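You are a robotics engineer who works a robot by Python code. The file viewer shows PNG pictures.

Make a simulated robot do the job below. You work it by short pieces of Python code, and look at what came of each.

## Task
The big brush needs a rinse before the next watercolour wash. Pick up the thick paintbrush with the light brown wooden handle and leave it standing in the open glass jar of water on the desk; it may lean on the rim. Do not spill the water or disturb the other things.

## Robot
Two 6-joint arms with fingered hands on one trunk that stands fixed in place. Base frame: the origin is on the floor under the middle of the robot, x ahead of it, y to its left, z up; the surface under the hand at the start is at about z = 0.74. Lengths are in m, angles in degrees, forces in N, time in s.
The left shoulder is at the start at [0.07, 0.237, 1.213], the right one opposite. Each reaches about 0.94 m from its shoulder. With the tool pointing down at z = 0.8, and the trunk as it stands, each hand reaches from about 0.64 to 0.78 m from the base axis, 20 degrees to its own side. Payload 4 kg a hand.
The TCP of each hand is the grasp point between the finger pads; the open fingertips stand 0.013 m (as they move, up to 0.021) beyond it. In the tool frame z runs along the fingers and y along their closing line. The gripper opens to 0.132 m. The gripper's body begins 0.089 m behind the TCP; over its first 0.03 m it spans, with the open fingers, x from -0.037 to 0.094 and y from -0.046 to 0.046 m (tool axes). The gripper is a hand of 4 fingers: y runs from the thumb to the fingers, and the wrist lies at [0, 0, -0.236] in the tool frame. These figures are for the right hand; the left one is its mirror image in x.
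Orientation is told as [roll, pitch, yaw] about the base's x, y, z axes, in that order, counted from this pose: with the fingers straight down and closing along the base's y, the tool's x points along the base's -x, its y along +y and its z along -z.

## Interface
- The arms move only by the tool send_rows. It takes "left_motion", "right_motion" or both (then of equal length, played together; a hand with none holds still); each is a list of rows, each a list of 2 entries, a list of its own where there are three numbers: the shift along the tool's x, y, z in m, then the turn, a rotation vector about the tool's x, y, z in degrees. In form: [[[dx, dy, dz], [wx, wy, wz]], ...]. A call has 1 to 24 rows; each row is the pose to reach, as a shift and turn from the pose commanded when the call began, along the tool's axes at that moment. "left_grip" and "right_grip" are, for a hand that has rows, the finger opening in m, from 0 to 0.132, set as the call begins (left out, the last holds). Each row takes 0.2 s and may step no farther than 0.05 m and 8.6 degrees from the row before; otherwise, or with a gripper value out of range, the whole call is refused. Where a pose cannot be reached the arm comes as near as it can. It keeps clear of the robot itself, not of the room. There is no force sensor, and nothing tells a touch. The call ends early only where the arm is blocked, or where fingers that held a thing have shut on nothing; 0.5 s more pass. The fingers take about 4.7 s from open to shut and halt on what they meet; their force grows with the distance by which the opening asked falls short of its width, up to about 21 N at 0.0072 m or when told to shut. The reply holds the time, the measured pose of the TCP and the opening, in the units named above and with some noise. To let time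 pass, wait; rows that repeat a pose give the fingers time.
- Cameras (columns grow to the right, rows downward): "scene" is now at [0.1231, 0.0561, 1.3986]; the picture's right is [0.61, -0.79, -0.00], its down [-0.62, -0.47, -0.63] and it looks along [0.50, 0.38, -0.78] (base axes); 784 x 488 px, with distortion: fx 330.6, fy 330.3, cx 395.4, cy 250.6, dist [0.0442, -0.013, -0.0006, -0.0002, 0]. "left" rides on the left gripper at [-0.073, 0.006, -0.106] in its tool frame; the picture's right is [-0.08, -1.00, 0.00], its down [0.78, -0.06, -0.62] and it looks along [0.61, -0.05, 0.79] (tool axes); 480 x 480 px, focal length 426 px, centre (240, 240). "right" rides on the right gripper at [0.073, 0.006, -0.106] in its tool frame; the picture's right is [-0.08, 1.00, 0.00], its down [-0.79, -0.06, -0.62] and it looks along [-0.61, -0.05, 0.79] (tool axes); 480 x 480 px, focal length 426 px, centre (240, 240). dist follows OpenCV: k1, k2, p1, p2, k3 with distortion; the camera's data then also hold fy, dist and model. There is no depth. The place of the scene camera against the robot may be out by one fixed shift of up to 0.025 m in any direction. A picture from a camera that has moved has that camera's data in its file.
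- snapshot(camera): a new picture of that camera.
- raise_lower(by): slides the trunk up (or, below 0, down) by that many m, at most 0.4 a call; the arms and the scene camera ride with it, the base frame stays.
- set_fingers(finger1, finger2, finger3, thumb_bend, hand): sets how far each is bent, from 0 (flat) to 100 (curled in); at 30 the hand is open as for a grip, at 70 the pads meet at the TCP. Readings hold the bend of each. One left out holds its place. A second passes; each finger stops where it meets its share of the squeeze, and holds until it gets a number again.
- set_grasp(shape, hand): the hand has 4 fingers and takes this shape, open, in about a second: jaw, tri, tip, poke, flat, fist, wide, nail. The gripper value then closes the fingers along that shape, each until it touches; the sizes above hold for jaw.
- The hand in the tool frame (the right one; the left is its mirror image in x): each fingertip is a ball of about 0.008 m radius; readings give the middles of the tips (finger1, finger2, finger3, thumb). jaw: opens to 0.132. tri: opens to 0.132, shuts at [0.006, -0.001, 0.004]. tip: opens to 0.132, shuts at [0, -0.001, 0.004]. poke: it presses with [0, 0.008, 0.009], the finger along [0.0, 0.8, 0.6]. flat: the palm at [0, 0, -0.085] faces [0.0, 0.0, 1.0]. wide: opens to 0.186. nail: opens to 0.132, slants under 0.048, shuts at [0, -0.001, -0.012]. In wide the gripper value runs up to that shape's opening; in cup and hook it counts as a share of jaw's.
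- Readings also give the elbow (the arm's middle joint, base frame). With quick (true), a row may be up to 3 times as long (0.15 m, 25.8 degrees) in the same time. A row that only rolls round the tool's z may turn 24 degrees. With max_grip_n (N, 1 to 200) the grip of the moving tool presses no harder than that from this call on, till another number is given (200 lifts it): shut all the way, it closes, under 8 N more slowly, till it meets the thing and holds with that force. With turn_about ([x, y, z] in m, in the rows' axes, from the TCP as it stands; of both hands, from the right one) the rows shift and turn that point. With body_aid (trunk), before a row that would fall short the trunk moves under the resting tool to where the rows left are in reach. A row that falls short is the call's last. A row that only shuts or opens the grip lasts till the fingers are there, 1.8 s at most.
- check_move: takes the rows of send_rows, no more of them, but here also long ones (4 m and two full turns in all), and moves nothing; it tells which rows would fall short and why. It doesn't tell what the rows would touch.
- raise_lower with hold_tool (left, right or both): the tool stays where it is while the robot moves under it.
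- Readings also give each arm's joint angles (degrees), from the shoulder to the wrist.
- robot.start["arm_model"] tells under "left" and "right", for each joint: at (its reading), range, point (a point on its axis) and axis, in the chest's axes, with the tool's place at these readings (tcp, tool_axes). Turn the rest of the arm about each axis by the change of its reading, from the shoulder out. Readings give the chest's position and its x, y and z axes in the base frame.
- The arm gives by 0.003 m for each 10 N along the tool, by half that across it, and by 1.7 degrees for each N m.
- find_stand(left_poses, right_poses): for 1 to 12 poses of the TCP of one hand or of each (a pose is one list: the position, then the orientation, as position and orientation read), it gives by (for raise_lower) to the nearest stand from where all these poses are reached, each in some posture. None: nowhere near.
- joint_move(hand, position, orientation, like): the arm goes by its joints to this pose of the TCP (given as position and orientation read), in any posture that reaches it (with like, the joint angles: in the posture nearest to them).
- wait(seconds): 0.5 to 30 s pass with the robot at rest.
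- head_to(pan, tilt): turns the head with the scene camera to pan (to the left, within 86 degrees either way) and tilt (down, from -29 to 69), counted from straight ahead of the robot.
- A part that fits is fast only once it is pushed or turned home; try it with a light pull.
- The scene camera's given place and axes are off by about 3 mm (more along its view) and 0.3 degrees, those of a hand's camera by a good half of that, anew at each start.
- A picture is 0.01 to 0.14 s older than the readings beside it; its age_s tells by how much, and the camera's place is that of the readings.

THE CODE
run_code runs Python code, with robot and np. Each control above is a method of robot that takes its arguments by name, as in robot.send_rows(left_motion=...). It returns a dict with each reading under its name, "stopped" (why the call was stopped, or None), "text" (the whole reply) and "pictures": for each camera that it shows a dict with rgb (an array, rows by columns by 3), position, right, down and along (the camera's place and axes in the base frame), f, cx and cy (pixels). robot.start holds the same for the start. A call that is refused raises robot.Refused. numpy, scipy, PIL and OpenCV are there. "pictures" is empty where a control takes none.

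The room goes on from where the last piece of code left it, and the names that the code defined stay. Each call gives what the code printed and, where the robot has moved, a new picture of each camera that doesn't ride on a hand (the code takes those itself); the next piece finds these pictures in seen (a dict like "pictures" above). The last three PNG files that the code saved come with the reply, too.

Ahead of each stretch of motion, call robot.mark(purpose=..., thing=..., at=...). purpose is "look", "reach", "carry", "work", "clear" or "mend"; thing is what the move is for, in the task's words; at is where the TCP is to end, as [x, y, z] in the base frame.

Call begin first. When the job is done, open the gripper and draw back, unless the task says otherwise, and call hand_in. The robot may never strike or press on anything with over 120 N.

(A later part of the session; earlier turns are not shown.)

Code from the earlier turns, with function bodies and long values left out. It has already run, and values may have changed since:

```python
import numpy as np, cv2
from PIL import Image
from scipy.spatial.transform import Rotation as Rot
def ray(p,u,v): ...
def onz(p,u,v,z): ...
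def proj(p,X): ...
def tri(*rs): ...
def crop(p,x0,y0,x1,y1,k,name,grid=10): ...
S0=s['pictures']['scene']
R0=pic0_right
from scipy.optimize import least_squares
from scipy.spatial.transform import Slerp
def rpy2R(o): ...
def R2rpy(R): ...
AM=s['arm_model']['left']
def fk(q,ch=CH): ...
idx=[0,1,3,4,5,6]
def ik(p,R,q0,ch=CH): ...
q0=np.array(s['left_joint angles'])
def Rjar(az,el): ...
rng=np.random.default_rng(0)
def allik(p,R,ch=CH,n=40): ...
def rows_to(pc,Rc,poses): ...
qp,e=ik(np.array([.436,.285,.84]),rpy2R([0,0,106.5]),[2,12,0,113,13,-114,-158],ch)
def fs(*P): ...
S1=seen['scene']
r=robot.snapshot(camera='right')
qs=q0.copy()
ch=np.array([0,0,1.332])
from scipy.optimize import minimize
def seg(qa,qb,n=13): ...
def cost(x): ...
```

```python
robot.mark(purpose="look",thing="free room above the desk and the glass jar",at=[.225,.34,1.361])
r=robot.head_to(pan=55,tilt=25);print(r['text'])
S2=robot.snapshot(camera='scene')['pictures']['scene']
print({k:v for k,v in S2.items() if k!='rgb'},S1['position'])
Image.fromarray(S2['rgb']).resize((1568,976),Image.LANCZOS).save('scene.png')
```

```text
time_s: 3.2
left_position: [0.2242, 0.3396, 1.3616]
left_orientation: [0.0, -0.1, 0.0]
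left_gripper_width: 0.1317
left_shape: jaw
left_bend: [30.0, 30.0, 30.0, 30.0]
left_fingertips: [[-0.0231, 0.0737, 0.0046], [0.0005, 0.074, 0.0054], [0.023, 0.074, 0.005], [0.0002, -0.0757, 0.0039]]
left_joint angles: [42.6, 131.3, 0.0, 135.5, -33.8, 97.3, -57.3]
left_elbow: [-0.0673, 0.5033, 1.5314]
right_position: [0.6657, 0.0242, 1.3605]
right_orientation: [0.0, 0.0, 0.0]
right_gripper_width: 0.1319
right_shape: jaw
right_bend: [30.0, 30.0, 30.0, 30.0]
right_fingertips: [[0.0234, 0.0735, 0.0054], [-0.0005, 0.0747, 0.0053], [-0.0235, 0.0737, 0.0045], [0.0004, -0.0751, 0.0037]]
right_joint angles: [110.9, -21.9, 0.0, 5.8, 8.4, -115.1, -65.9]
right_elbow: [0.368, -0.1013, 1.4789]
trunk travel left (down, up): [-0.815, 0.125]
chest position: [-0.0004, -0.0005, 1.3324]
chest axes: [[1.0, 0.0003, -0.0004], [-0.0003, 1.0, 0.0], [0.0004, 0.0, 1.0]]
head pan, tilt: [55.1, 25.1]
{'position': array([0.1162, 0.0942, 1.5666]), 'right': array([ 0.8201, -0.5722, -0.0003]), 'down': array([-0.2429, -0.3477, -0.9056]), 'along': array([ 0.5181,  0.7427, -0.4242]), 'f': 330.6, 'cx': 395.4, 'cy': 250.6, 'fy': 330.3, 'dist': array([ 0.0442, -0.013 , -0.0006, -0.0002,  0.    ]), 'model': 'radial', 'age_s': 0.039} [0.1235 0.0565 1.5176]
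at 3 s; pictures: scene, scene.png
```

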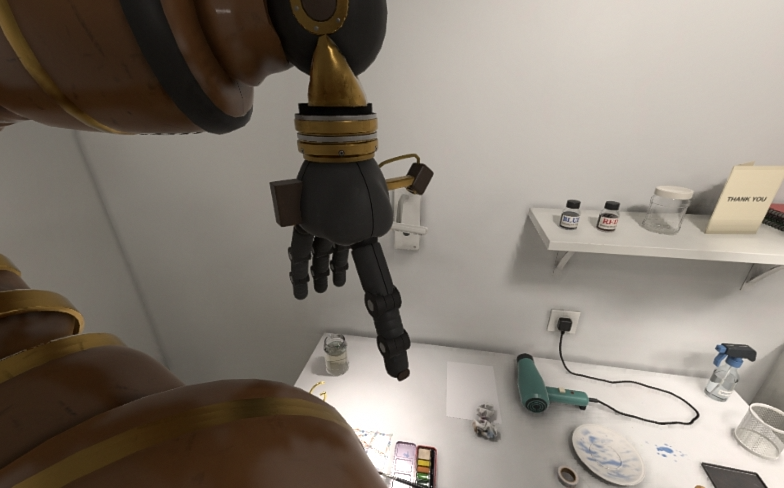

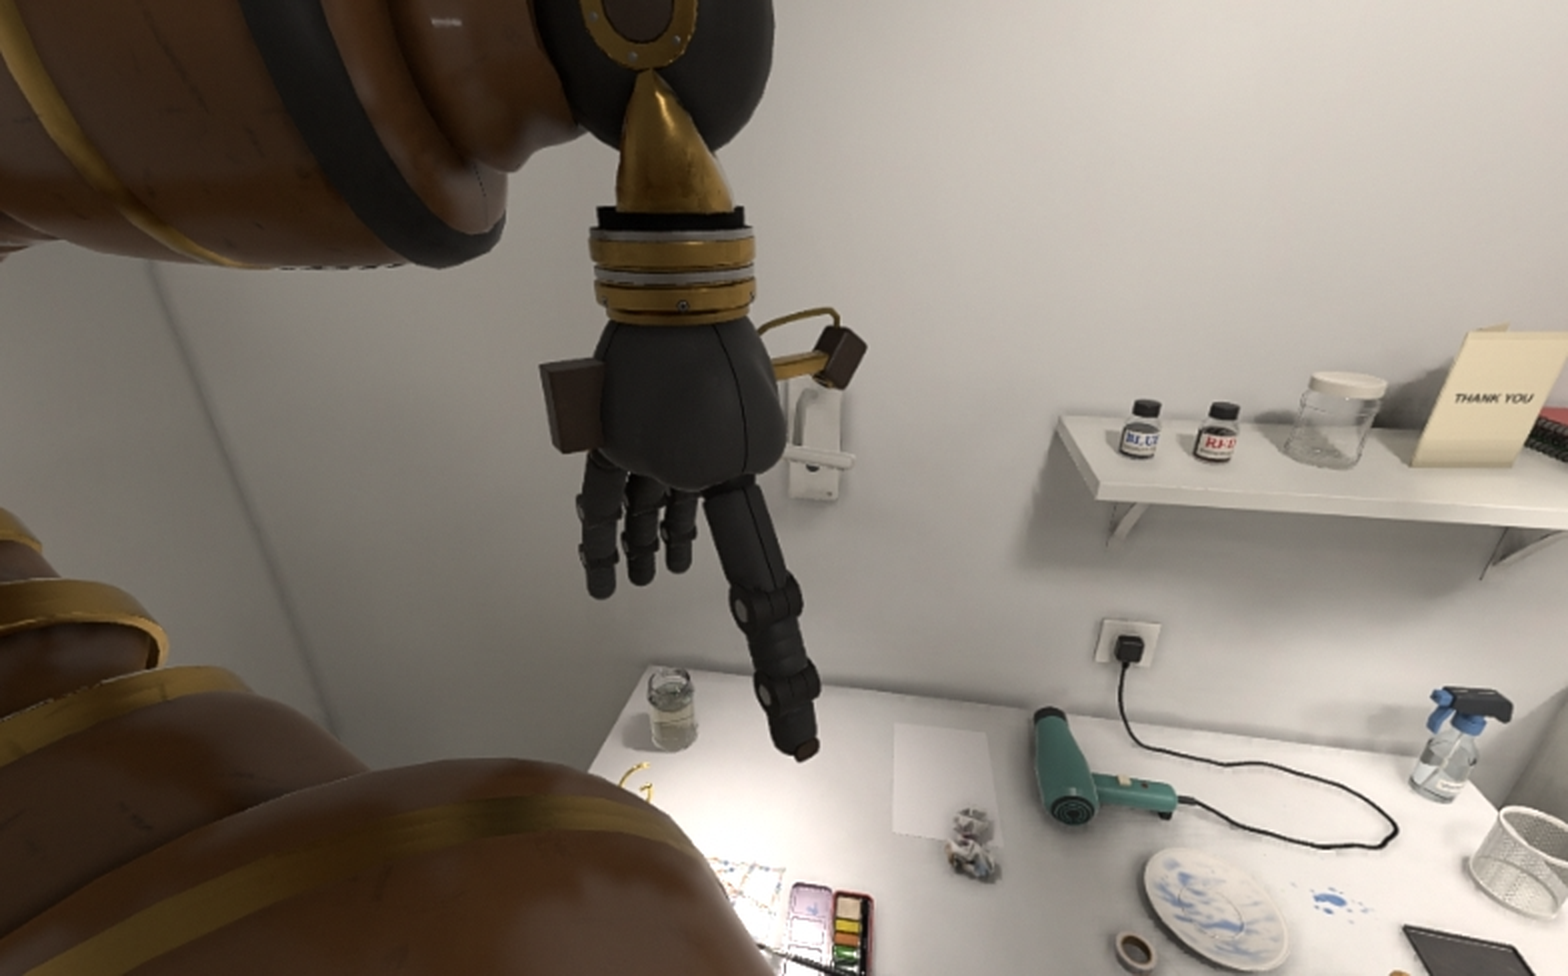

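```python
print('bar',tri(ray(S1,301,34),ray(S2,427,230.5)),'shelf',tri(ray(S1,438,33),ray(S2,549,243)))
def fkb(Q):
    Q=np.atleast_2d(Q);p=np.tile(np.array(AM['tcp']),(len(Q),1))
    for i in idx[::-1]:
        a=np.array(AM['axis'][i]);a/=np.linalg.norm(a);c=np.array(AM['point'][i])
        p=c+Rot.from_rotvec(np.radians(Q[:,i]-AM['at'][i])[:,None]*a).apply(p-c)
    return p+ch
def segb(A,B,n=13):
    t=np.linspace(0,1,n)[None,:,None];Q=A[:,None]*(1-t)+B[:,None]*t
    P=fkb(Q.reshape(-1,7)).reshape(len(Q),n,3);a=P[:,:1];u=P[:,-1:]-a
    tt=np.clip(((P-a)*u).sum(2)/(u*u).sum(2),0,1)
    return P,np.linalg.norm(P-a-tt[...,None]*u,axis=2).max(1),np.linalg.norm(np.diff(P,axis=1),axis=2).sum(1)
lo=np.array([-60,5,0,40,-150,-110,-168]);hi=np.array([60,70,0,140,150,110,60])
for sign in (1,-1):
    mu=(lo+hi)/2;sd=(hi-lo)/2.
    for it in range(8):
        V=np.clip(mu+sd*rng.standard_normal((4000,7)),lo,hi);V[:,5]=sign*np.maximum(abs(V[:,5]),18)
        P1,d1,l1=segb(qs[None],V);P2,d2,l2=segb(V,qp[None])
        c=l1+l2+0.002*(abs(V-qs).sum(1)+abs(V-qp).sum(1))+30*np.maximum(0,d1-.175)+30*np.maximum(0,d2-.175)+30*np.maximum(0,.22-P1[:,:,1].min(1))+30*np.maximum(0,.838-P2[:,:,2].min(1))
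        e=V[np.argsort(c)[:60]];mu=e.mean(0);sd=e.std(0)*1.2
    q=e[0];print(sign,q.round(1),c.min(),seg(qs,q)[1:3],seg(q,qp)[1:3])
    for f in seg(qs,q,6)[3]+seg(q,qp,5)[3][1:]: print(f[0],f[1][:,2],f[2][3],f[2][5])
    globals()['via%d'%(sign+1)]=q
```

```text
bar (array([0.6205, 0.6802, 1.2614]), [np.float64(0.0006602914084745598), np.float64(0.0006602914084745952)]) shelf (array([0.7892, 0.4585, 1.2645]), [np.float64(0.0007469262830514705), np.float64(0.0007469262830516989)])
1 [ -8.5  30.8   0.  104.1  -8.9  43.9 -79.4] 2.157047440983165 (np.float64(0.12174386674040327), np.float64(0.47755992379636747)) (np.float64(0.17326928112214565), np.float64(0.52910279768467))
[0.2242 0.3392 1.3613] [-0.0002 -0.0016 -1.    ] [-0.0675  0.5058  1.5276] [0.2243 0.3395 1.5976]
[0.2923 0.2759 1.3472] [-0.0498 -0.4921 -0.8691] [0.0267 0.5707 1.4586] [0.3041 0.3922 1.5526]
[0.354  0.2303 1.3479] [-0.104  -0.8688 -0.4841] [0.0961 0.5949 1.3505] [0.3786 0.4356 1.4623]
[0.424  0.2209 1.3377] [-0.0187 -0.9994  0.0301] [0.1245 0.5755 1.2246] [0.4284 0.457  1.3306]
[0.4969 0.2428 1.2803] [ 0.2538 -0.8556  0.4511] [0.1077 0.5147 1.1072] [0.437  0.4451 1.1738]
[0.5444 0.2693 1.1555] [ 0.6241 -0.5225  0.5809] [0.0551 0.42   1.0231] [0.397  0.3928 1.0182]
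[0.6352 0.327  1.0793] [ 0.9631 -0.1599  0.2167] [0.0662 0.392  1.0079] [0.4076 0.3648 1.028 ]
[0.6401 0.3581 0.9634] [ 0.9403  0.0883 -0.3287] [0.0788 0.3628 0.9955] [0.4179 0.3373 1.041 ]
[0.5631 0.3377 0.8655] [ 0.5741  0.1148 -0.8107] [0.0925 0.3326 0.9863] [0.4275 0.3106 1.057 ]
[0.436  0.285  0.8395] [ 0. -0. -1.] [0.1069 0.3016 0.9804] [0.436  0.285  1.0758]
-1 [ -8.6  54.2   0.  118.8 -53.3 -18.  -58.2] 2.378014868929691 (np.float64(0.17417193619340696), np.float64(0.585598203883096)) (np.float64(0.1646971263528938), np.float64(0.5900221297371073))
[0.2242 0.3392 1.3613] [-0.0002 -0.0016 -1.    ] [-0.0675  0.5058  1.5276] [0.2243 0.3395 1.5976]
[0.3386 0.2759 1.3424] [ 0.1963 -0.4147 -0.8885] [0.0123 0.559  1.4812] [0.2922 0.3739 1.5524]
[0.4379 0.2281 1.3462] [ 0.3638 -0.7387 -0.5675] [0.0741 0.589  1.4044] [0.352  0.4027 1.4803]
[0.5284 0.231  1.348 ] [ 0.5704 -0.8069 -0.1534] [0.1067 0.5936 1.3085] [0.3937 0.4217 1.3842]
[0.5999 0.2935 1.3096] [ 0.8087 -0.5654  0.162 ] [0.1046 0.5726 1.2085] [0.4088 0.4272 1.2714]
[0.621  0.3935 1.2077] [ 0.968  -0.0951  0.2323] [0.0694 0.5273 1.1203] [0.3923 0.4161 1.1528]
[0.6175 0.4859 1.1448] [0.9214 0.3807 0.0783] [0.0727 0.4822 1.0695] [0.3998 0.3959 1.1262]
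[0.5798 0.5059 1.0155] [ 0.7189  0.5878 -0.3712] [0.0808 0.4282 1.028 ] [0.4099 0.367  1.1032]
[0.516  0.4265 0.8916] [ 0.3969  0.4094 -0.8215] [0.0927 0.3673 0.9979] [0.4222 0.3297 1.0857]
[0.436  0.285  0.8395] [ 0. -0. -1.] [0.1069 0.3016 0.9804] [0.436  0.285  1.0758]
at 3 s; pictures: none, as the robot has not moved
```

```python
robot.mark(purpose="reach",thing="thick paintbrush with the light brown wooden handle",at=[.436,.285,.84])
robot.head_to(pan=50,tilt=52)
q=via2;pv,Rv,_=fk(q,ch)
try:
    r=robot.joint_move(hand='left',position=pv.tolist(),orientation=R2rpy(Rv).tolist(),like=q.tolist());print(r['stopped'],r['time_s'],r['left_joint angles'],r['left_position'])
    r=robot.joint_move(hand='left',position=[.436,.285,.84],orientation=[0,0,106.5],like=qp.tolist());print(r['stopped'],r['time_s'],r['left_joint angles'],r['left_position'])
    r=robot.set_grasp(shape='nail',hand='left');print(r['text']);last=r
    L1=robot.snapshot(camera='left')['pictures']['left']
    Image.fromarray(L1['rgb']).resize((960,960),Image.LANCZOS).save('left.png')
except robot.Refused as e: print('refused',e)
```

```text
refused it found no way there; nothing moved
at 5 s; pictures: scene
```

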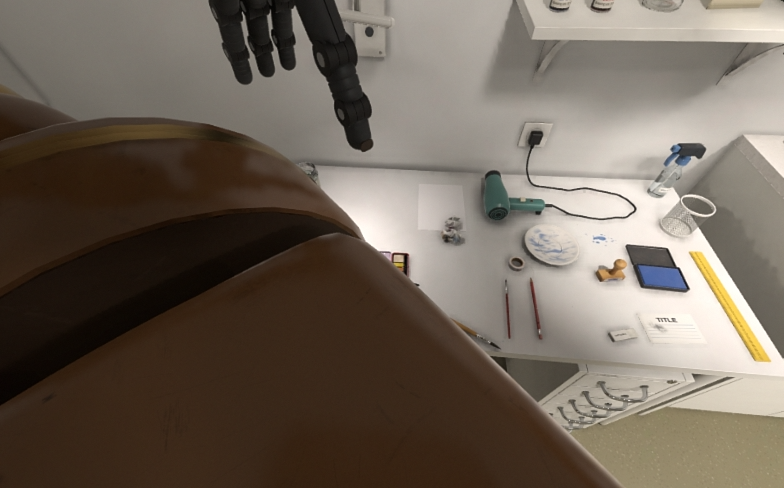

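```python
pc=np.array([.2243,.3396,1.3616]);Rc=rpy2R([0,0,0])
def jpath(qa,qb,n): return [fk(qa+(qb-qa)*t,ch)[:2] for t in np.linspace(0,1,n+1)[1:]]
def chk(poses):
    try: return robot.check_move(left_motion=rows_to(pc,Rc,poses))['text']
    except robot.Refused as e: return 'refused '+str(e)
print(chk(jpath(qs,via2,14)))
print(chk(jpath(qs,via2,14)+jpath(via2,qp,10)))
print(chk(jpath(qs,via0,14)+jpath(via0,qp,10)))
print(chk(jpath(qs,qp,24)))
```

```text
every row is in reach
left fingertips at the last pose, as now bent (base frame): [[0.55, 0.21, 1.105], [0.533, 0.206, 1.119], [0.516, 0.201, 1.133], [0.562, 0.33, 1.198]]
every row is in reach
left fingertips at the last pose, as now bent (base frame): [[0.359, 0.286, 0.834], [0.365, 0.264, 0.834], [0.372, 0.242, 0.834], [0.509, 0.306, 0.835]]
every row is in reach
left fingertips at the last pose, as now bent (base frame): [[0.359, 0.286, 0.834], [0.365, 0.264, 0.834], [0.372, 0.242, 0.834], [0.509, 0.306, 0.835]]
every row is in reach
left fingertips at the last pose, as now bent (base frame): [[0.359, 0.286, 0.834], [0.365, 0.264, 0.834], [0.372, 0.242, 0.834], [0.509, 0.306, 0.835]]
at 5 s; pictures: scene
```

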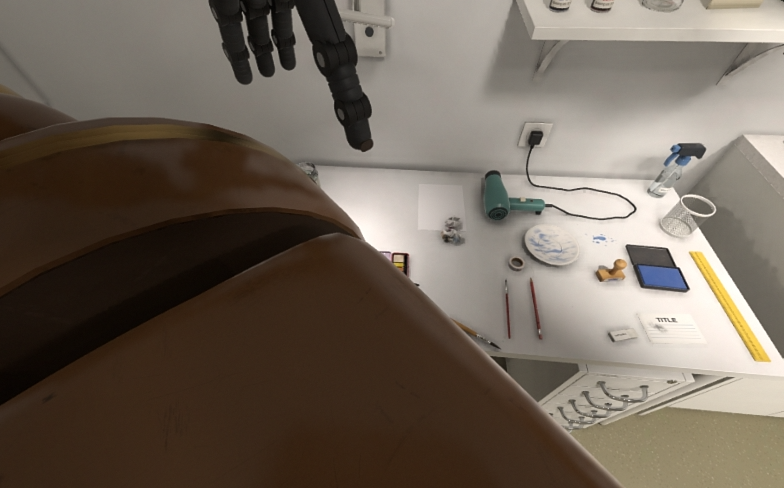

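```python
from scipy.special import comb
def fkB(Q):
    p=np.tile(np.array(AM['tcp']),(len(Q),1));R=Rot.from_matrix(np.tile(np.array(AM['tool_axes']).T,(len(Q),1,1)))
    for i in idx[::-1]:
        a=np.array(AM['axis'][i]);a/=np.linalg.norm(a);c=np.array(AM['point'][i])
        G=Rot.from_rotvec(np.radians(Q[:,i]-AM['at'][i])[:,None]*a);p=c+G.apply(p-c);R=G*R
    return p+ch,R
def bez(C,n):
    t=np.linspace(0,1,n)[:,None];m=len(C)-1;k=np.arange(m+1)[None]
    return (comb(m,k)*t**k*(1-t)**(m-k))@C
def mk(x,qa,qb):
    M=np.zeros((len(x)//6,7));M[:,idx]=x.reshape(-1,6);return np.vstack([qa,M,qb])
def res(x):
    Q=bez(mk(x,qs,qp),25);P,R=fkB(Q)
    return np.r_[np.diff(P,axis=0).ravel(),0.22*(R[1:]*R[:-1].inv()).as_rotvec().ravel(),0.22*np.radians(np.diff(Q,axis=0)).ravel(),
      3*np.maximum(0,.84-P[:,2]),2*np.maximum(0,.26-P[:,1]),.02*np.maximum(0,10-Q[:,1]),.02*np.maximum(0,Q[:,3]-138)]
x0=np.array([(qs+(qp-qs)*t)[idx] for t in (.25,.5,.75)]).ravel()
o=least_squares(res,x0);C=mk(o.x,qs,qp)
def resample(Q,dp=.04,da=7.5,dq=10):
    P,R=fkB(Q)
    c=np.maximum.reduce([np.linalg.norm(np.diff(P,axis=0),axis=1)/dp,np.degrees((R[1:]*R[:-1].inv()).magnitude())/da,abs(np.diff(Q,axis=0)).max(1)/dq])
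    c=np.r_[0,np.cumsum(c)];n=int(np.ceil(c[-1]))
    return np.stack([np.interp(np.linspace(0,c[-1],n+1)[1:],c,Q[:,j]) for j in range(7)],1)
QA=resample(bez(C,400));print(len(QA))
for q in QA[::2]:
    f=fk(q,ch);print(q.round(0),f[0].round(2),f[1][:,2].round(2),f[2][3].round(2))
PA=[fk(q,ch)[:2] for q in QA]
sel=np.unique(np.linspace(0,len(PA)-1,24).round().astype(int))
print(chk([PA[i] for i in sel]))
```

```text
27
[ 35. 130.   0. 133. -34.  91. -58.] [0.26 0.33 1.35] [-0.01 -0.09 -1.  ] [-0.04  0.51  1.54]
[ 21. 128.   0. 128. -33.  79. -62.] [0.33 0.31 1.32] [-0.02 -0.28 -0.96] [0.02 0.52 1.55]
[  7. 125.   0. 124. -30.  66. -67.] [0.39 0.29 1.27] [ 0.01 -0.46 -0.89] [0.08 0.53 1.54]
[ -6. 120.   0. 121. -26.  52. -74.] [0.44 0.27 1.22] [ 0.08 -0.62 -0.78] [0.12 0.55 1.51]
[-18. 113.   0. 120. -20.  36. -83.] [0.48 0.26 1.16] [ 0.23 -0.73 -0.64] [0.14 0.57 1.46]
[-26. 105.   0. 122. -13.  21. -92.] [0.5  0.26 1.11] [ 0.42 -0.74 -0.52] [0.14 0.58 1.4 ]
[ -31.   96.    0.  124.   -6.    7. -102.] [0.51 0.28 1.07] [ 0.61 -0.65 -0.46] [0.11 0.59 1.35]
[ -34.   85.    0.  127.    1.   -8. -111.] [0.5  0.3  1.03] [ 0.75 -0.49 -0.45] [0.08 0.59 1.29]
[ -34.   72.    0.  131.    8.  -24. -122.] [0.49 0.32 1.  ] [ 0.81 -0.29 -0.51] [0.03 0.58 1.22]
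[ -31.   57.    0.  134.   14.  -43. -133.] [0.47 0.33 0.96] [ 0.78 -0.12 -0.62] [-0.01  0.54  1.15]
[ -25.   41.    0.  134.   18.  -62. -143.] [0.45 0.33 0.93] [ 0.66 -0.02 -0.75] [-0.02  0.47  1.08]
[ -17.   27.    0.  130.   19.  -81. -151.] [0.44 0.31 0.89] [ 0.48  0.01 -0.88] [0.01 0.4  1.02]
[  -7.   17.    0.  121.   16.  -98. -157.] [0.44 0.3  0.86] [ 0.25  0.   -0.97] [0.06 0.34 0.99]
[   1.   10.    0.  111.   11. -111. -160.] [0.44 0.28 0.84] [ 0. -0. -1.] [0.11 0.3  0.98]
every row is in reach
left fingertips at the last pose, as now bent (base frame): [[0.359, 0.286, 0.834], [0.365, 0.264, 0.834], [0.372, 0.242, 0.834], [0.509, 0.306, 0.835]]
at 5 s; pictures: scene
```

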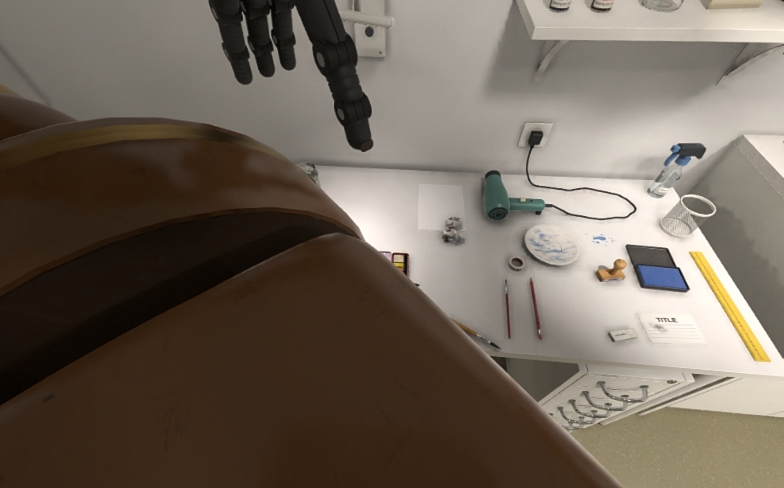

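```python
QA=resample(bez(C,400),.045,8.4,11.5);print(len(QA))
PA=[fk(q,ch)[:2] for q in QA]
t=chk(PA);print(t)
def go(poses,**kw):
    global pc,Rc,last
    r=robot.send_rows(left_motion=rows_to(pc,Rc,poses),**kw);last=r
    pc,Rc=np.array(poses[-1][0],float),np.array(poses[-1][1])
    print({k:r[k] for k in r if k in('stopped','time_s','chest position') or k.startswith('left')})
    e=np.linalg.norm(np.array(r['left_position'])-pc);ea=np.degrees(Rot.from_matrix(rpy2R(r['left_orientation'])@Rc.T).magnitude())
    print('err',round(e,4),round(ea,2))
    if r['stopped'] or e>.006: print(r['text'])
    return r
def snap(name='left.png'):
    L=robot.snapshot(camera='left')['pictures']['left']
    Image.fromarray(L['rgb']).resize((960,960),Image.LANCZOS).save(name);return L
if t.startswith('every'):
    robot.mark(purpose="reach",thing="thick paintbrush with the light brown wooden handle",at=[.436,.285,.84])
    r=robot.set_grasp(shape='nail',hand='left');print(r['left_fingertips'],r['left_gripper_width'])
    go(PA,left_grip=0.03)
    L1=snap()
```

```text
24
every row is in reach
left fingertips at the last pose, as now bent (base frame): [[0.359, 0.286, 0.834], [0.365, 0.264, 0.834], [0.372, 0.242, 0.834], [0.509, 0.306, 0.835]]
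[[-0.0225, 0.0986, -0.009], [0.0005, 0.074, 0.0054], [0.0228, 0.0992, -0.0088], [-0.0003, -0.0764, 0.0033]] 0.1318
{'stopped': None, 'time_s': 8.9, 'left_position': [0.5093, 0.2762, 1.0628], 'left_orientation': [-62.9, 0.3, 45.1], 'left_gripper_width': 0.0306, 'left_shape': 'nail', 'left_bend': [2.0, 66.0, 2.0, 50.0], 'left_fingertips': [[-0.0225, 0.1014, -0.0103], [0.0001, 0.0228, -0.0106], [0.0234, 0.1009, -0.0095], [0.0006, -0.0253, -0.0123]], 'left_joint angles': [-33.1, 96.9, 0.0, 124.4, 25.0, 5.1, -132.2], 'left_elbow': [0.12, 0.591, 1.3513], 'left hand out of reach, approached as far as the arm can': "row 12 (row 12: the arm can't take that pose from this posture; short by 0.005 m and 2.0 degrees)", "left joints allow a turn about the tool's z of": [110.0, -320.0], 'chest position': [-0.0005, -0.0005, 1.3327]}
err 0.2352 85.52
time_s: 8.9
left_position: [0.5093, 0.2762, 1.0628]
left_orientation: [-62.9, 0.3, 45.1]
left_gripper_width: 0.0306
left_shape: nail
left_bend: [2.0, 66.0, 2.0, 50.0]
left_fingertips: [[-0.0225, 0.1014, -0.0103], [0.0001, 0.0228, -0.0106], [0.0234, 0.1009, -0.0095], [0.0006, -0.0253, -0.0123]]
left_joint angles: [-33.1, 96.9, 0.0, 124.4, 25.0, 5.1, -132.2]
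left_elbow: [0.12, 0.591, 1.3513]
left hand out of reach, approached as far as the arm can: row 12 (row 12: the arm can't take that pose from this posture; short by 0.005 m and 2.0 degrees)
right_position: [0.6665, 0.0241, 1.3611]
right_orientation: [0.0, 0.0, 0.1]
right_gripper_width: 0.1319
right_shape: jaw
right_bend: [30.0, 30.0, 30.0, 30.0]
right_fingertips: [[0.0234, 0.0735, 0.0054], [-0.0005, 0.0747, 0.0053], [-0.0235, 0.0737, 0.0045], [0.0004, -0.0751, 0.0037]]
right_joint angles: [111.1, -21.9, 0.0, 5.5, 8.5, -114.9, -65.9]
right_elbow: [0.368, -0.1019, 1.4795]
left joints allow a turn about the tool's z of: [110.0, -320.0]
trunk travel left (down, up): [-0.815, 0.125]
chest position: [-0.0005, -0.0005, 1.3327]
chest axes: [[1.0, 0.0, -0.0005], [0.0, 1.0, 0.0002], [0.0005, -0.0002, 1.0]]
head pan, tilt: [50.0, 52.0]
at 9 s; pictures: scene, left.png
```

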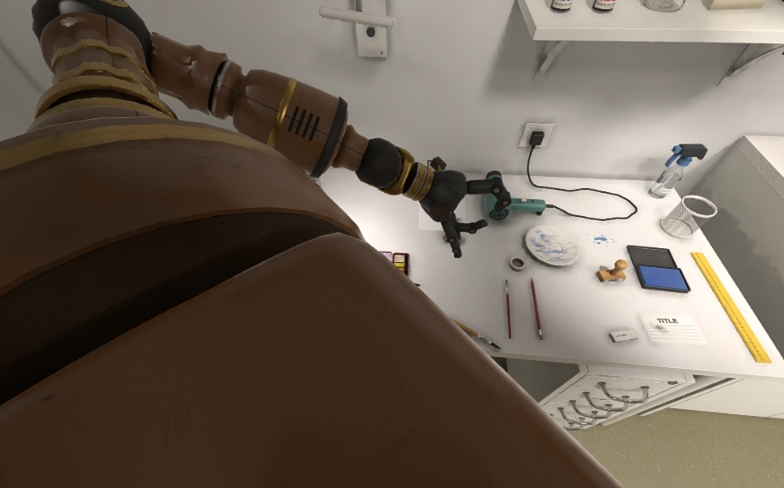

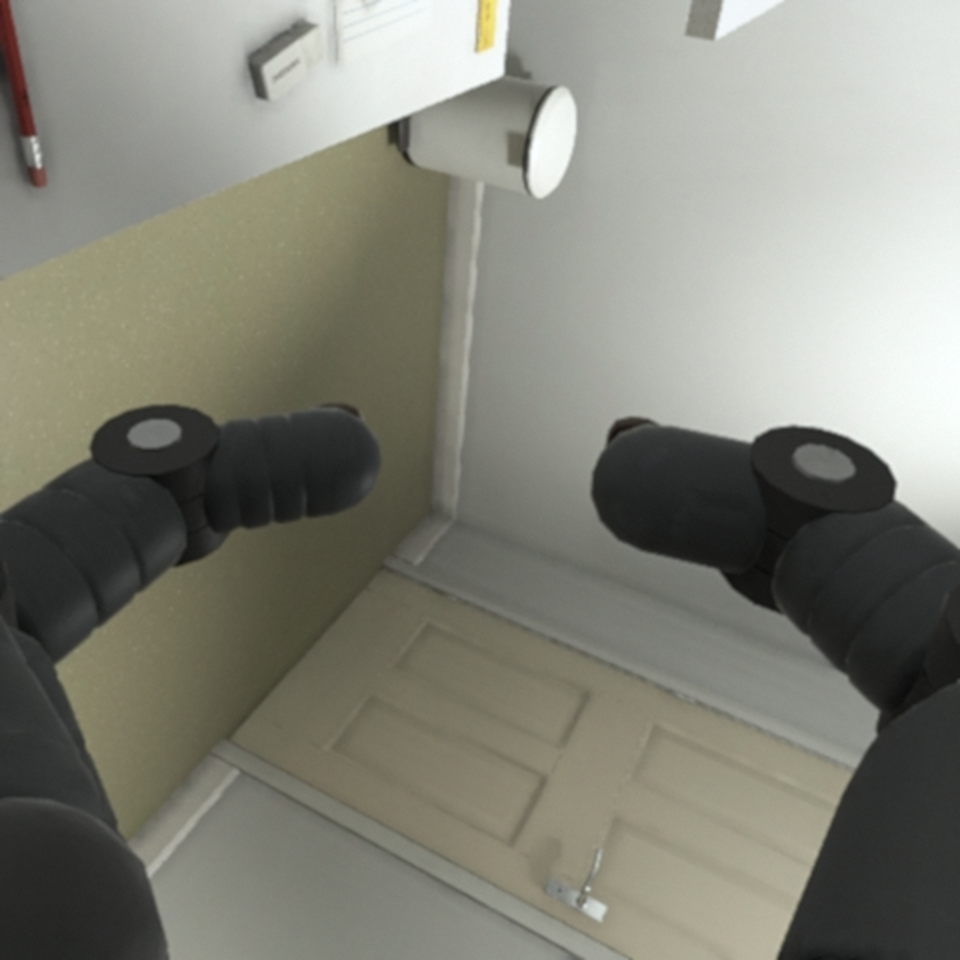

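```python
Lmid=L1
qn=np.array(last['left_joint angles'])
P,d,l,F=seg(qn,qp,7);print(P,d,l)
try:
    r=robot.joint_move(hand='left',position=[.436,.285,.84],orientation=[0,0,106.5],like=qp.tolist());print(r['text']);last=r
    pc=np.array([.436,.285,.84]);Rc=rpy2R([0,0,106.5])
    L1=snap()
except robot.Refused as e: print('refused',e)
```

```text
[[0.5081 0.2777 1.0633]
 [0.5487 0.3597 1.0401]
 [0.557  0.4277 1.0023]
 [0.5396 0.4611 0.9494]
 [0.508  0.4465 0.8923]
 [0.4719 0.3834 0.8494]
 [0.436  0.285  0.8395]] 0.19156585074129384 0.49400309521297947
time_s: 13.9
left_position: [0.435, 0.285, 0.8401]
left_orientation: [0.2, 0.1, 106.7]
left_gripper_width: 0.0306
left_shape: nail
left_bend: [2.0, 66.0, 2.0, 50.0]
left_fingertips: [[-0.0225, 0.1014, -0.0103], [0.0001, 0.0228, -0.0106], [0.0234, 0.1009, -0.0095], [0.0006, -0.0253, -0.0123]]
left_joint angles: [0.9, 10.5, 0.0, 110.7, 11.4, -111.3, -159.4]
left_elbow: [0.1104, 0.3018, 0.9829]
right_position: [0.6664, 0.0244, 1.3612]
right_orientation: [0.0, 0.0, 0.0]
right_gripper_width: 0.1319
right_shape: jaw
right_bend: [30.0, 30.0, 30.0, 30.0]
right_fingertips: [[0.0234, 0.0735, 0.0054], [-0.0005, 0.0747, 0.0053], [-0.0235, 0.0737, 0.0045], [0.0004, -0.0751, 0.0037]]
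right_joint angles: [110.8, -21.9, 0.0, 5.9, 8.4, -115.1, -65.9]
right_elbow: [0.37, -0.1023, 1.4797]
trunk travel left (down, up): [-0.815, 0.125]
chest position: [-0.0008, -0.0, 1.3329]
chest axes: [[1.0, 0.0002, -0.0004], [-0.0002, 1.0, -0.0002], [0.0004, 0.0002, 1.0]]
head pan, tilt: [50.0, 52.0]
at 14 s; pictures: scene, left.png
```

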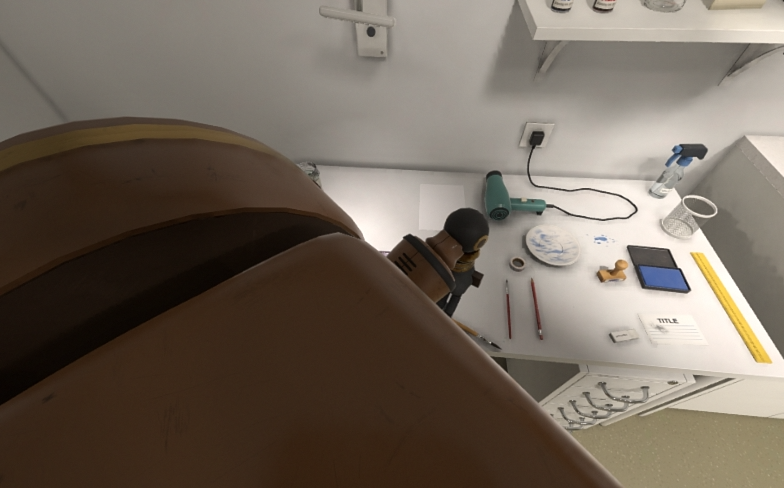

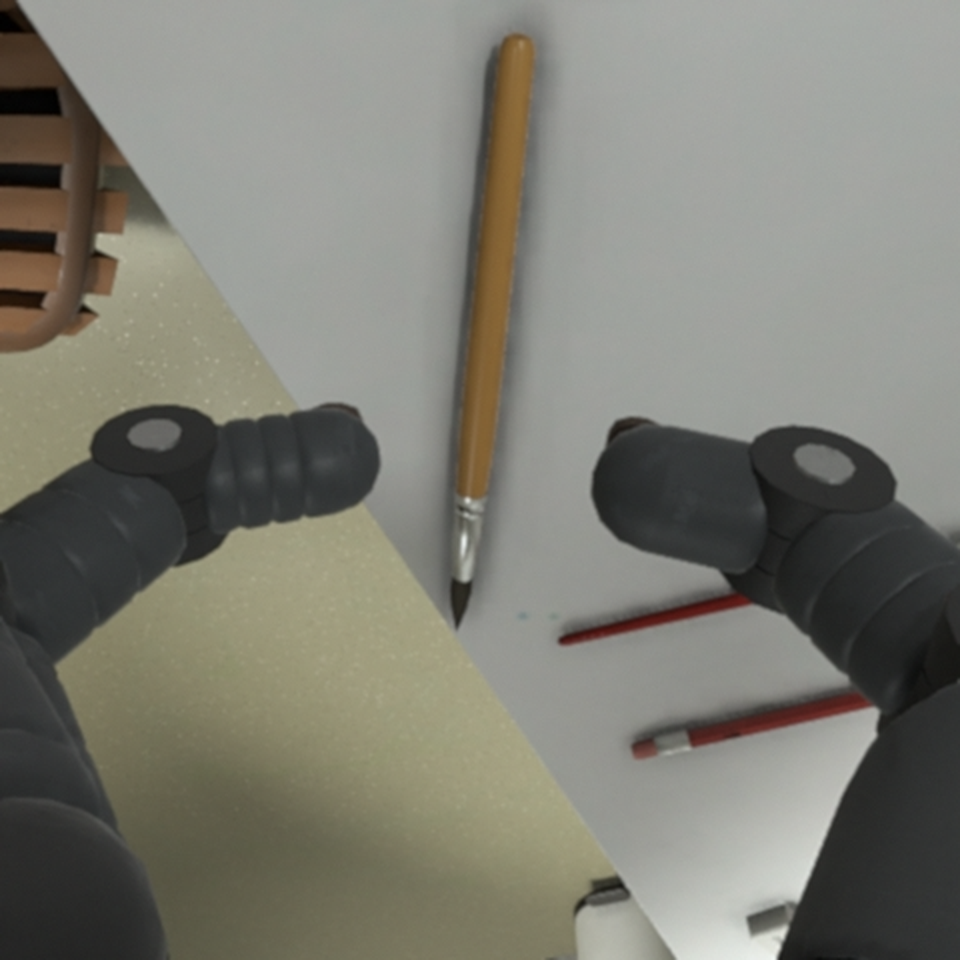

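```python
S3=seen['scene']
sh=np.array([-.0136,.0083,-.0152])
def shf(P,sh): P=dict(P);P['position']=P['position']+sh;return P
print('pencil',tri(ray(Lmid,17.7,83),ray(L1,327.5,373)))
print('butt',tri(ray(shf(S0,sh),387.7,287),ray(L1,259,16.5)))
print('ferrule',tri(ray(shf(S0,sh),441.5,304.7),ray(L1,235.5,248.5)))
print('tip',tri(ray(shf(S0,sh),470.3,314),ray(L1,228,315)))
for z in (.74,.745,.75):
    print(z,onz(L1,259,16.5,z),onz(L1,235.5,248.5,z),onz(L1,228,315,z))
def handle(L,rows):
    im=L['rgb'].astype(float);m=im[...,0]-im[...,2];out=[]
    for v in rows:
        seg_=m[v,170:310];th=seg_.max()*.4
        u=np.where(seg_>th)[0]+170
        out.append((v,u.min()-.5,u.max()+.5))
    return out
for v,a,b in handle(L1,range(30,245,20)):
    A,B=onz(L1,a,v,.745),onz(L1,b,v,.745);print(v,(A+B)/2,round(np.linalg.norm(A-B),4))
print('eraser',tri(ray(Lmid,132.5,49),ray(R0,211,11.5)))
print('corner',tri(ray(Lmid,252,37),ray(R0,52,178.5)))
crop(Lmid,0,0,270,110,5,'a.png')
```

```text
pencil (array([0.5785, 0.1041, 0.7435]), [np.float64(0.0014042327615241743), np.float64(0.0014042327615241155)])
butt (array([0.4261, 0.3252, 0.7465]), [np.float64(0.003975402706548115), np.float64(0.003975402706548163)])
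ferrule (array([0.4609, 0.2048, 0.7483]), [np.float64(0.0030938257323955506), np.float64(0.0030938257323955276)])
tip (array([0.4791, 0.1448, 0.7458]), [np.float64(0.0015301807303105088), np.float64(0.001530180730310325)])
0.74 [0.4301 0.3219 0.74  ] [0.4662 0.1967 0.74  ] [0.4827 0.1377 0.74  ]
0.745 [0.4296 0.3227 0.745 ] [0.4649 0.2005 0.745 ] [0.4809 0.143  0.745 ]
0.75 [0.4291 0.3235 0.75  ] [0.4635 0.2044 0.75  ] [0.4791 0.1482 0.75  ]
30 [0.431  0.3176 0.745 ] 0.0077
50 [0.4332 0.3098 0.745 ] 0.008
70 [0.4356 0.3016 0.745 ] 0.0082
90 [0.4382 0.2928 0.745 ] 0.0084
110 [0.4408 0.2836 0.745 ] 0.0087
130 [0.4437 0.2738 0.745 ] 0.0089
150 [0.4467 0.2633 0.745 ] 0.0092
170 [0.4497 0.2521 0.745 ] 0.0101
190 [0.4531 0.2403 0.745 ] 0.0104
210 [0.4568 0.2276 0.745 ] 0.0096
230 [0.4607 0.2139 0.745 ] 0.01
eraser (array([ 0.6941, -0.0127,  0.7478]), [np.float64(2.259614621011314e-06), np.float64(2.2596146212886747e-06)])
corner (array([ 0.9168, -0.3007,  0.7394]), [np.float64(0.000741172682622162), np.float64(0.0007411726826226923)])
at 14 s; pictures: a.png
```

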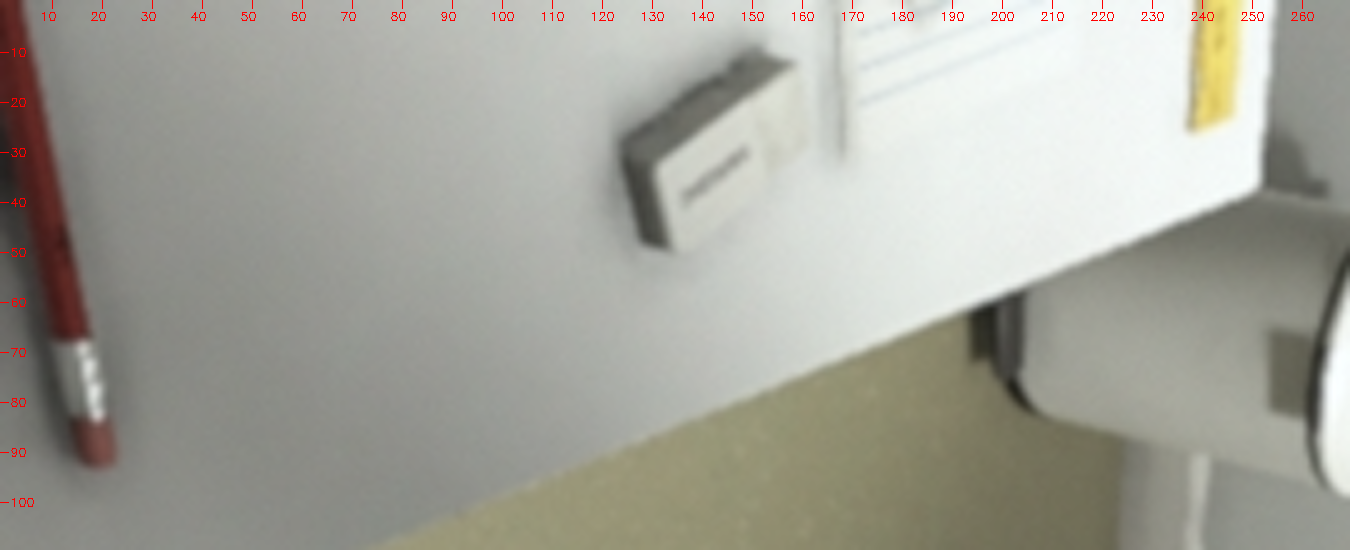

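```python
def line(p1,R1,n,p0=None,R0_=None):
    p0=pc if p0 is None else np.array(p0);R0_=Rc if R0_ is None else R0_
    sl=Slerp([0,1],Rot.from_matrix([R0_,R1]))
    return [(p0+(np.array(p1)-p0)*t,sl(t).as_matrix()) for t in np.linspace(0,1,n+1)[1:]]
Rg=rpy2R([0,0,105.9]);g=np.array([.4411,.2823,0])+.001*Rg[:,1]
robot.mark(purpose="reach",thing="thick paintbrush with the light brown wooden handle",at=[g[0],g[1],.736])
go(line([g[0],g[1],.752],Rg,6),left_grip=.019)
L2=snap()
for v,a,b in handle(L2,range(30,420,30)):
    A,B=onz(L2,a,v,.7445),onz(L2,b,v,.7445);print(v,(A+B)/2,round(np.linalg.norm(A-B),4))
```

```text
{'stopped': None, 'time_s': 15.9, 'left_position': [0.4395, 0.282, 0.75], 'left_orientation': [-0.1, -0.2, 106.2], 'left_gripper_width': 0.0184, 'left_shape': 'nail', 'left_bend': [2.0, 70.0, 2.0, 53.0], 'left_fingertips': [[-0.0235, 0.1002, -0.0103], [0.0004, 0.0178, -0.0107], [0.0228, 0.1001, -0.0096], [-0.0002, -0.0206, -0.0115]], 'left_joint angles': [-0.9, 7.3, 0.0, 97.8, 7.1, -96.8, -163.0], 'left_elbow': [0.0956, 0.2836, 0.9754], "left joints allow a turn about the tool's z of": [10.0, -330.0], 'chest position': [-0.0008, -0.0002, 1.3329]}
err 0.0021 0.37
30 [0.4224 0.3297 0.7445] 0.0324
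60 [0.425  0.3233 0.7445] 0.0334
90 [0.4243 0.3151 0.7445] 0.031
120 [0.4291 0.3083 0.7445] 0.0367
150 [0.4342 0.3007 0.7445] 0.037
180 [0.4332 0.2899 0.7445] 0.0287
210 [0.4443 0.2825 0.7445] 0.0349
240 [0.45   0.2719 0.7445] 0.0136
270 [0.4471 0.2566 0.7445] 0.0425
300 [0.4601 0.2454 0.7445] 0.0395
330 [0.4601 0.2273 0.7445] 0.0556
360 [0.4669 0.2092 0.7445] 0.0595
390 [0.4468 0.178  0.7445] 0.0046
at 16 s; pictures: scene, left.png
```

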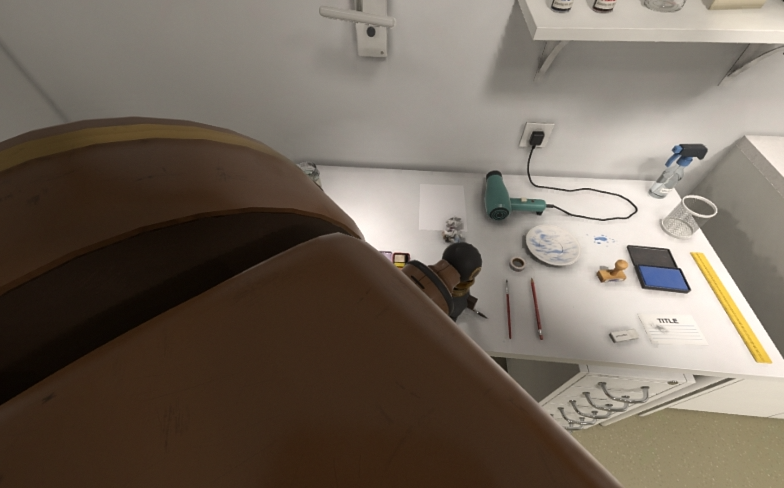

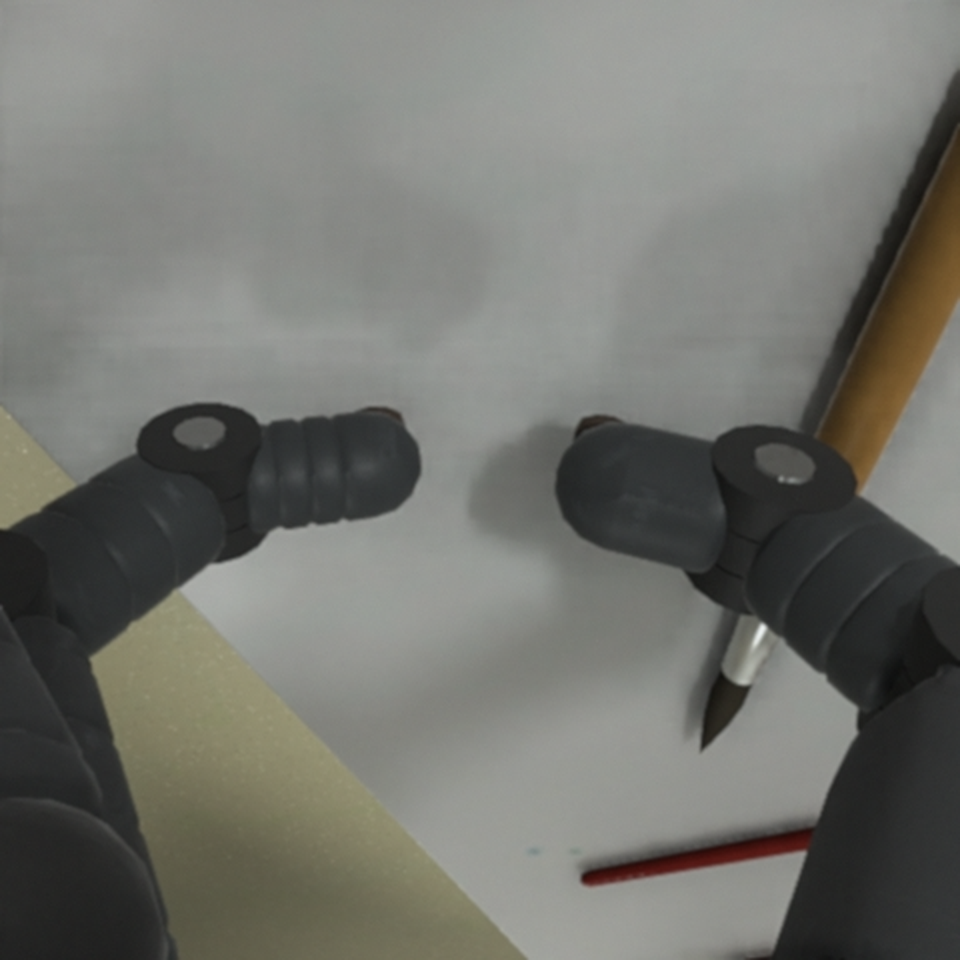

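```python
import time
L3=snap();time.sleep(1.0);L4=snap()
print(np.abs(L2['rgb'].astype(int)-L4['rgb']).mean(),np.abs(L3['rgb'].astype(int)-L4['rgb']).mean())
def handle(L,rows,th=22):
    im=L['rgb'].astype(float);m=im[...,0]-im[...,2];out=[]
    for v in rows:
        u=np.where(m[v]>th)[0]
        if len(u)>5: out.append((v,u.min()-.5,u.max()+.5))
    return out
for L in (L2,L4):
  for v,a,b in handle(L,range(150,215,15)):
    A,B=onz(L,a,v,.7445),onz(L,b,v,.7445);print(v,a,b,(A+B)/2,round(np.linalg.norm(A-B),4))
print('tip',onz(L4,350.5,375.5,.745),'ferrule end',onz(L4,367.5,339.5,.745))
print('speck',tri(ray(L1,261,307.7),ray(L4,266.5,425.3)),'red end',tri(ray(L1,281,320),ray(L4,293,439.5)))
S4=robot.snapshot(camera='scene')['pictures']['scene']
crop(S4,380,220,580,370,5,'a.png',20)
```

```text
7.093760127314815 4.1744212962962965
150 440.5 479.5 [0.4918 0.3222 0.7445] 0.0111
165 432.5 472.5 [0.4928 0.3175 0.7445] 0.0117
180 425.5 464.5 [0.4939 0.3125 0.7445] 0.0117
195 419.5 456.5 [0.4952 0.3074 0.7445] 0.0114
210 -0.5 449.5 [0.4357 0.2793 0.7445] 0.1415
150 440.5 479.5 [0.4918 0.3222 0.7445] 0.0111
165 432.5 472.5 [0.4928 0.3175 0.7445] 0.0117
180 425.5 464.5 [0.4939 0.3125 0.7445] 0.0117
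195 419.5 457.5 [0.4953 0.3075 0.7445] 0.0117
210 -0.5 449.5 [0.4357 0.2793 0.7445] 0.1415
tip [0.5162 0.2164 0.745 ] ferrule end [0.5104 0.2404 0.745 ]
speck (array([0.5042, 0.1492, 0.7358]), [np.float64(0.0006702120585465845), np.float64(0.0006702120585467115)]) red end (array([0.5212, 0.1457, 0.7389]), [np.float64(0.0007072572194301698), np.float64(0.0007072572194300871)])
at 16 s; pictures: left.png, a.png
```

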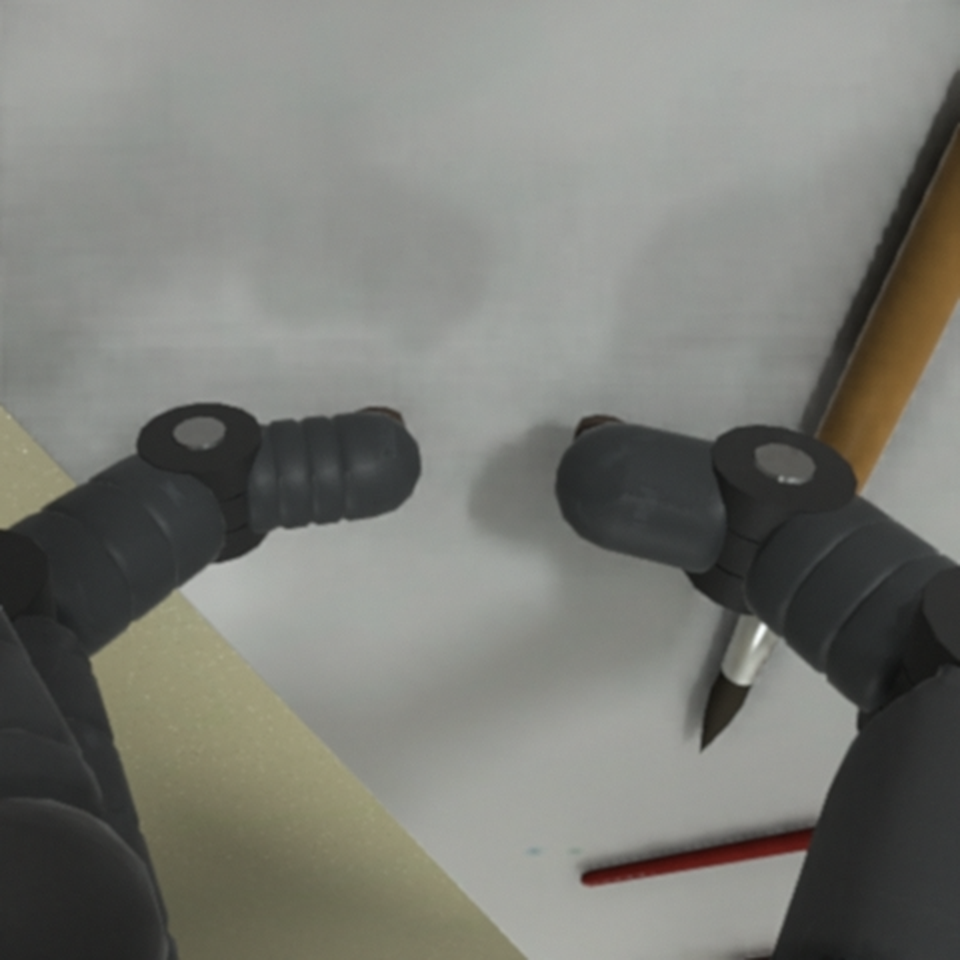

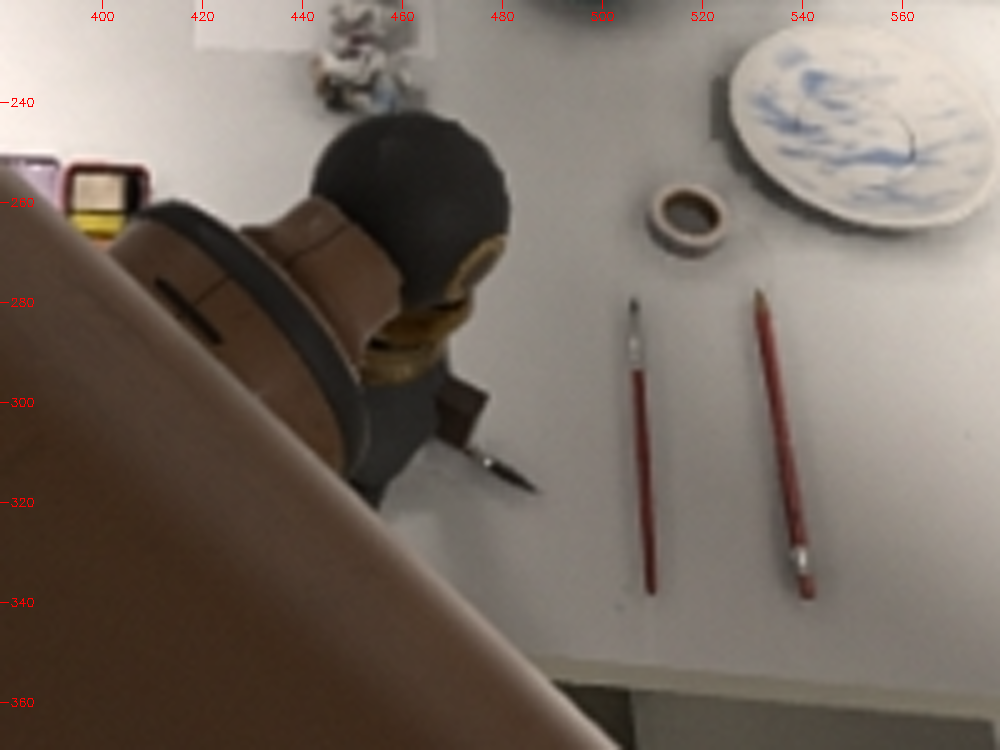

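```python
# refine the scene camera's shift with the hand camera points
obs=[(S0,(745,286),[.917,-.3005,.7395]),(S0,(387.7,287),[.4296,.3227,.7445]),(S0,(441.5,304.7),[.4649,.2005,.7445]),(S0,(470.3,314),[.481,.143,.7445]),(S0,(546,190.5),[.9704,.1717,.7395]),(S4,(487.5,318),[.5162,.2164,.7445]),(S1,(705,311),[.917,-.3005,.7395]),(S1,(389,313),[.4296,.3227,.7445])]
o=least_squares(lambda x:np.concatenate([proj(shf(P,x),np.array(X))[0]-uv for P,uv,X in obs]),sh);print(o.x,o.fun);sh=o.x
P=shf(S0,sh)
for n,uv,z in [('box near',(364,307),.75),('box far',(355,234),.75),('black end',(371.5,264),.758)]: print(n,onz(P,*uv,z))
d=np.array([.226,-.974,0]);tipw=np.array([.5162,.2164,.7445]);Rg=rpy2R([0,0,103.1])
im=cv2.resize(S0['rgb'][220:340,320:480],None,fx=7,fy=7,interpolation=cv2.INTER_CUBIC)
def pt(X): return tuple(((proj(P,X)[0]-[320,220]+.5)*7).astype(int).tolist())
cv2.line(im,pt(tipw),pt(tipw-.187*d),(0,255,0),2)
g=tipw-.143*d;print(g)
for t in last['left_fingertips']:
    X=g+Rg@np.array([t[0],t[1],0]);print(X);cv2.circle(im,pt(X),28,(0,0,255),2)
Image.fromarray(im).save('a.png')
```

```text
[-0.0066  0.0056 -0.0203] [-0.4087  0.2518  0.6317 -0.3782  1.0119  0.0521 -0.738   0.0459 -0.647
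 -1.1784 -0.6997  0.489   0.5349  1.2657  0.1037 -0.847 ]
box near [0.3547 0.3298 0.75  ]
box far [0.4996 0.486  0.75  ]
black end [0.4481 0.3871 0.758 ]
[0.4839 0.3557 0.7445]
[0.381  0.3559 0.7445]
[0.4666 0.3513 0.7445]
[0.3916 0.3108 0.7445]
[0.5039 0.3605 0.7445]
at 16 s; pictures: a.png
```

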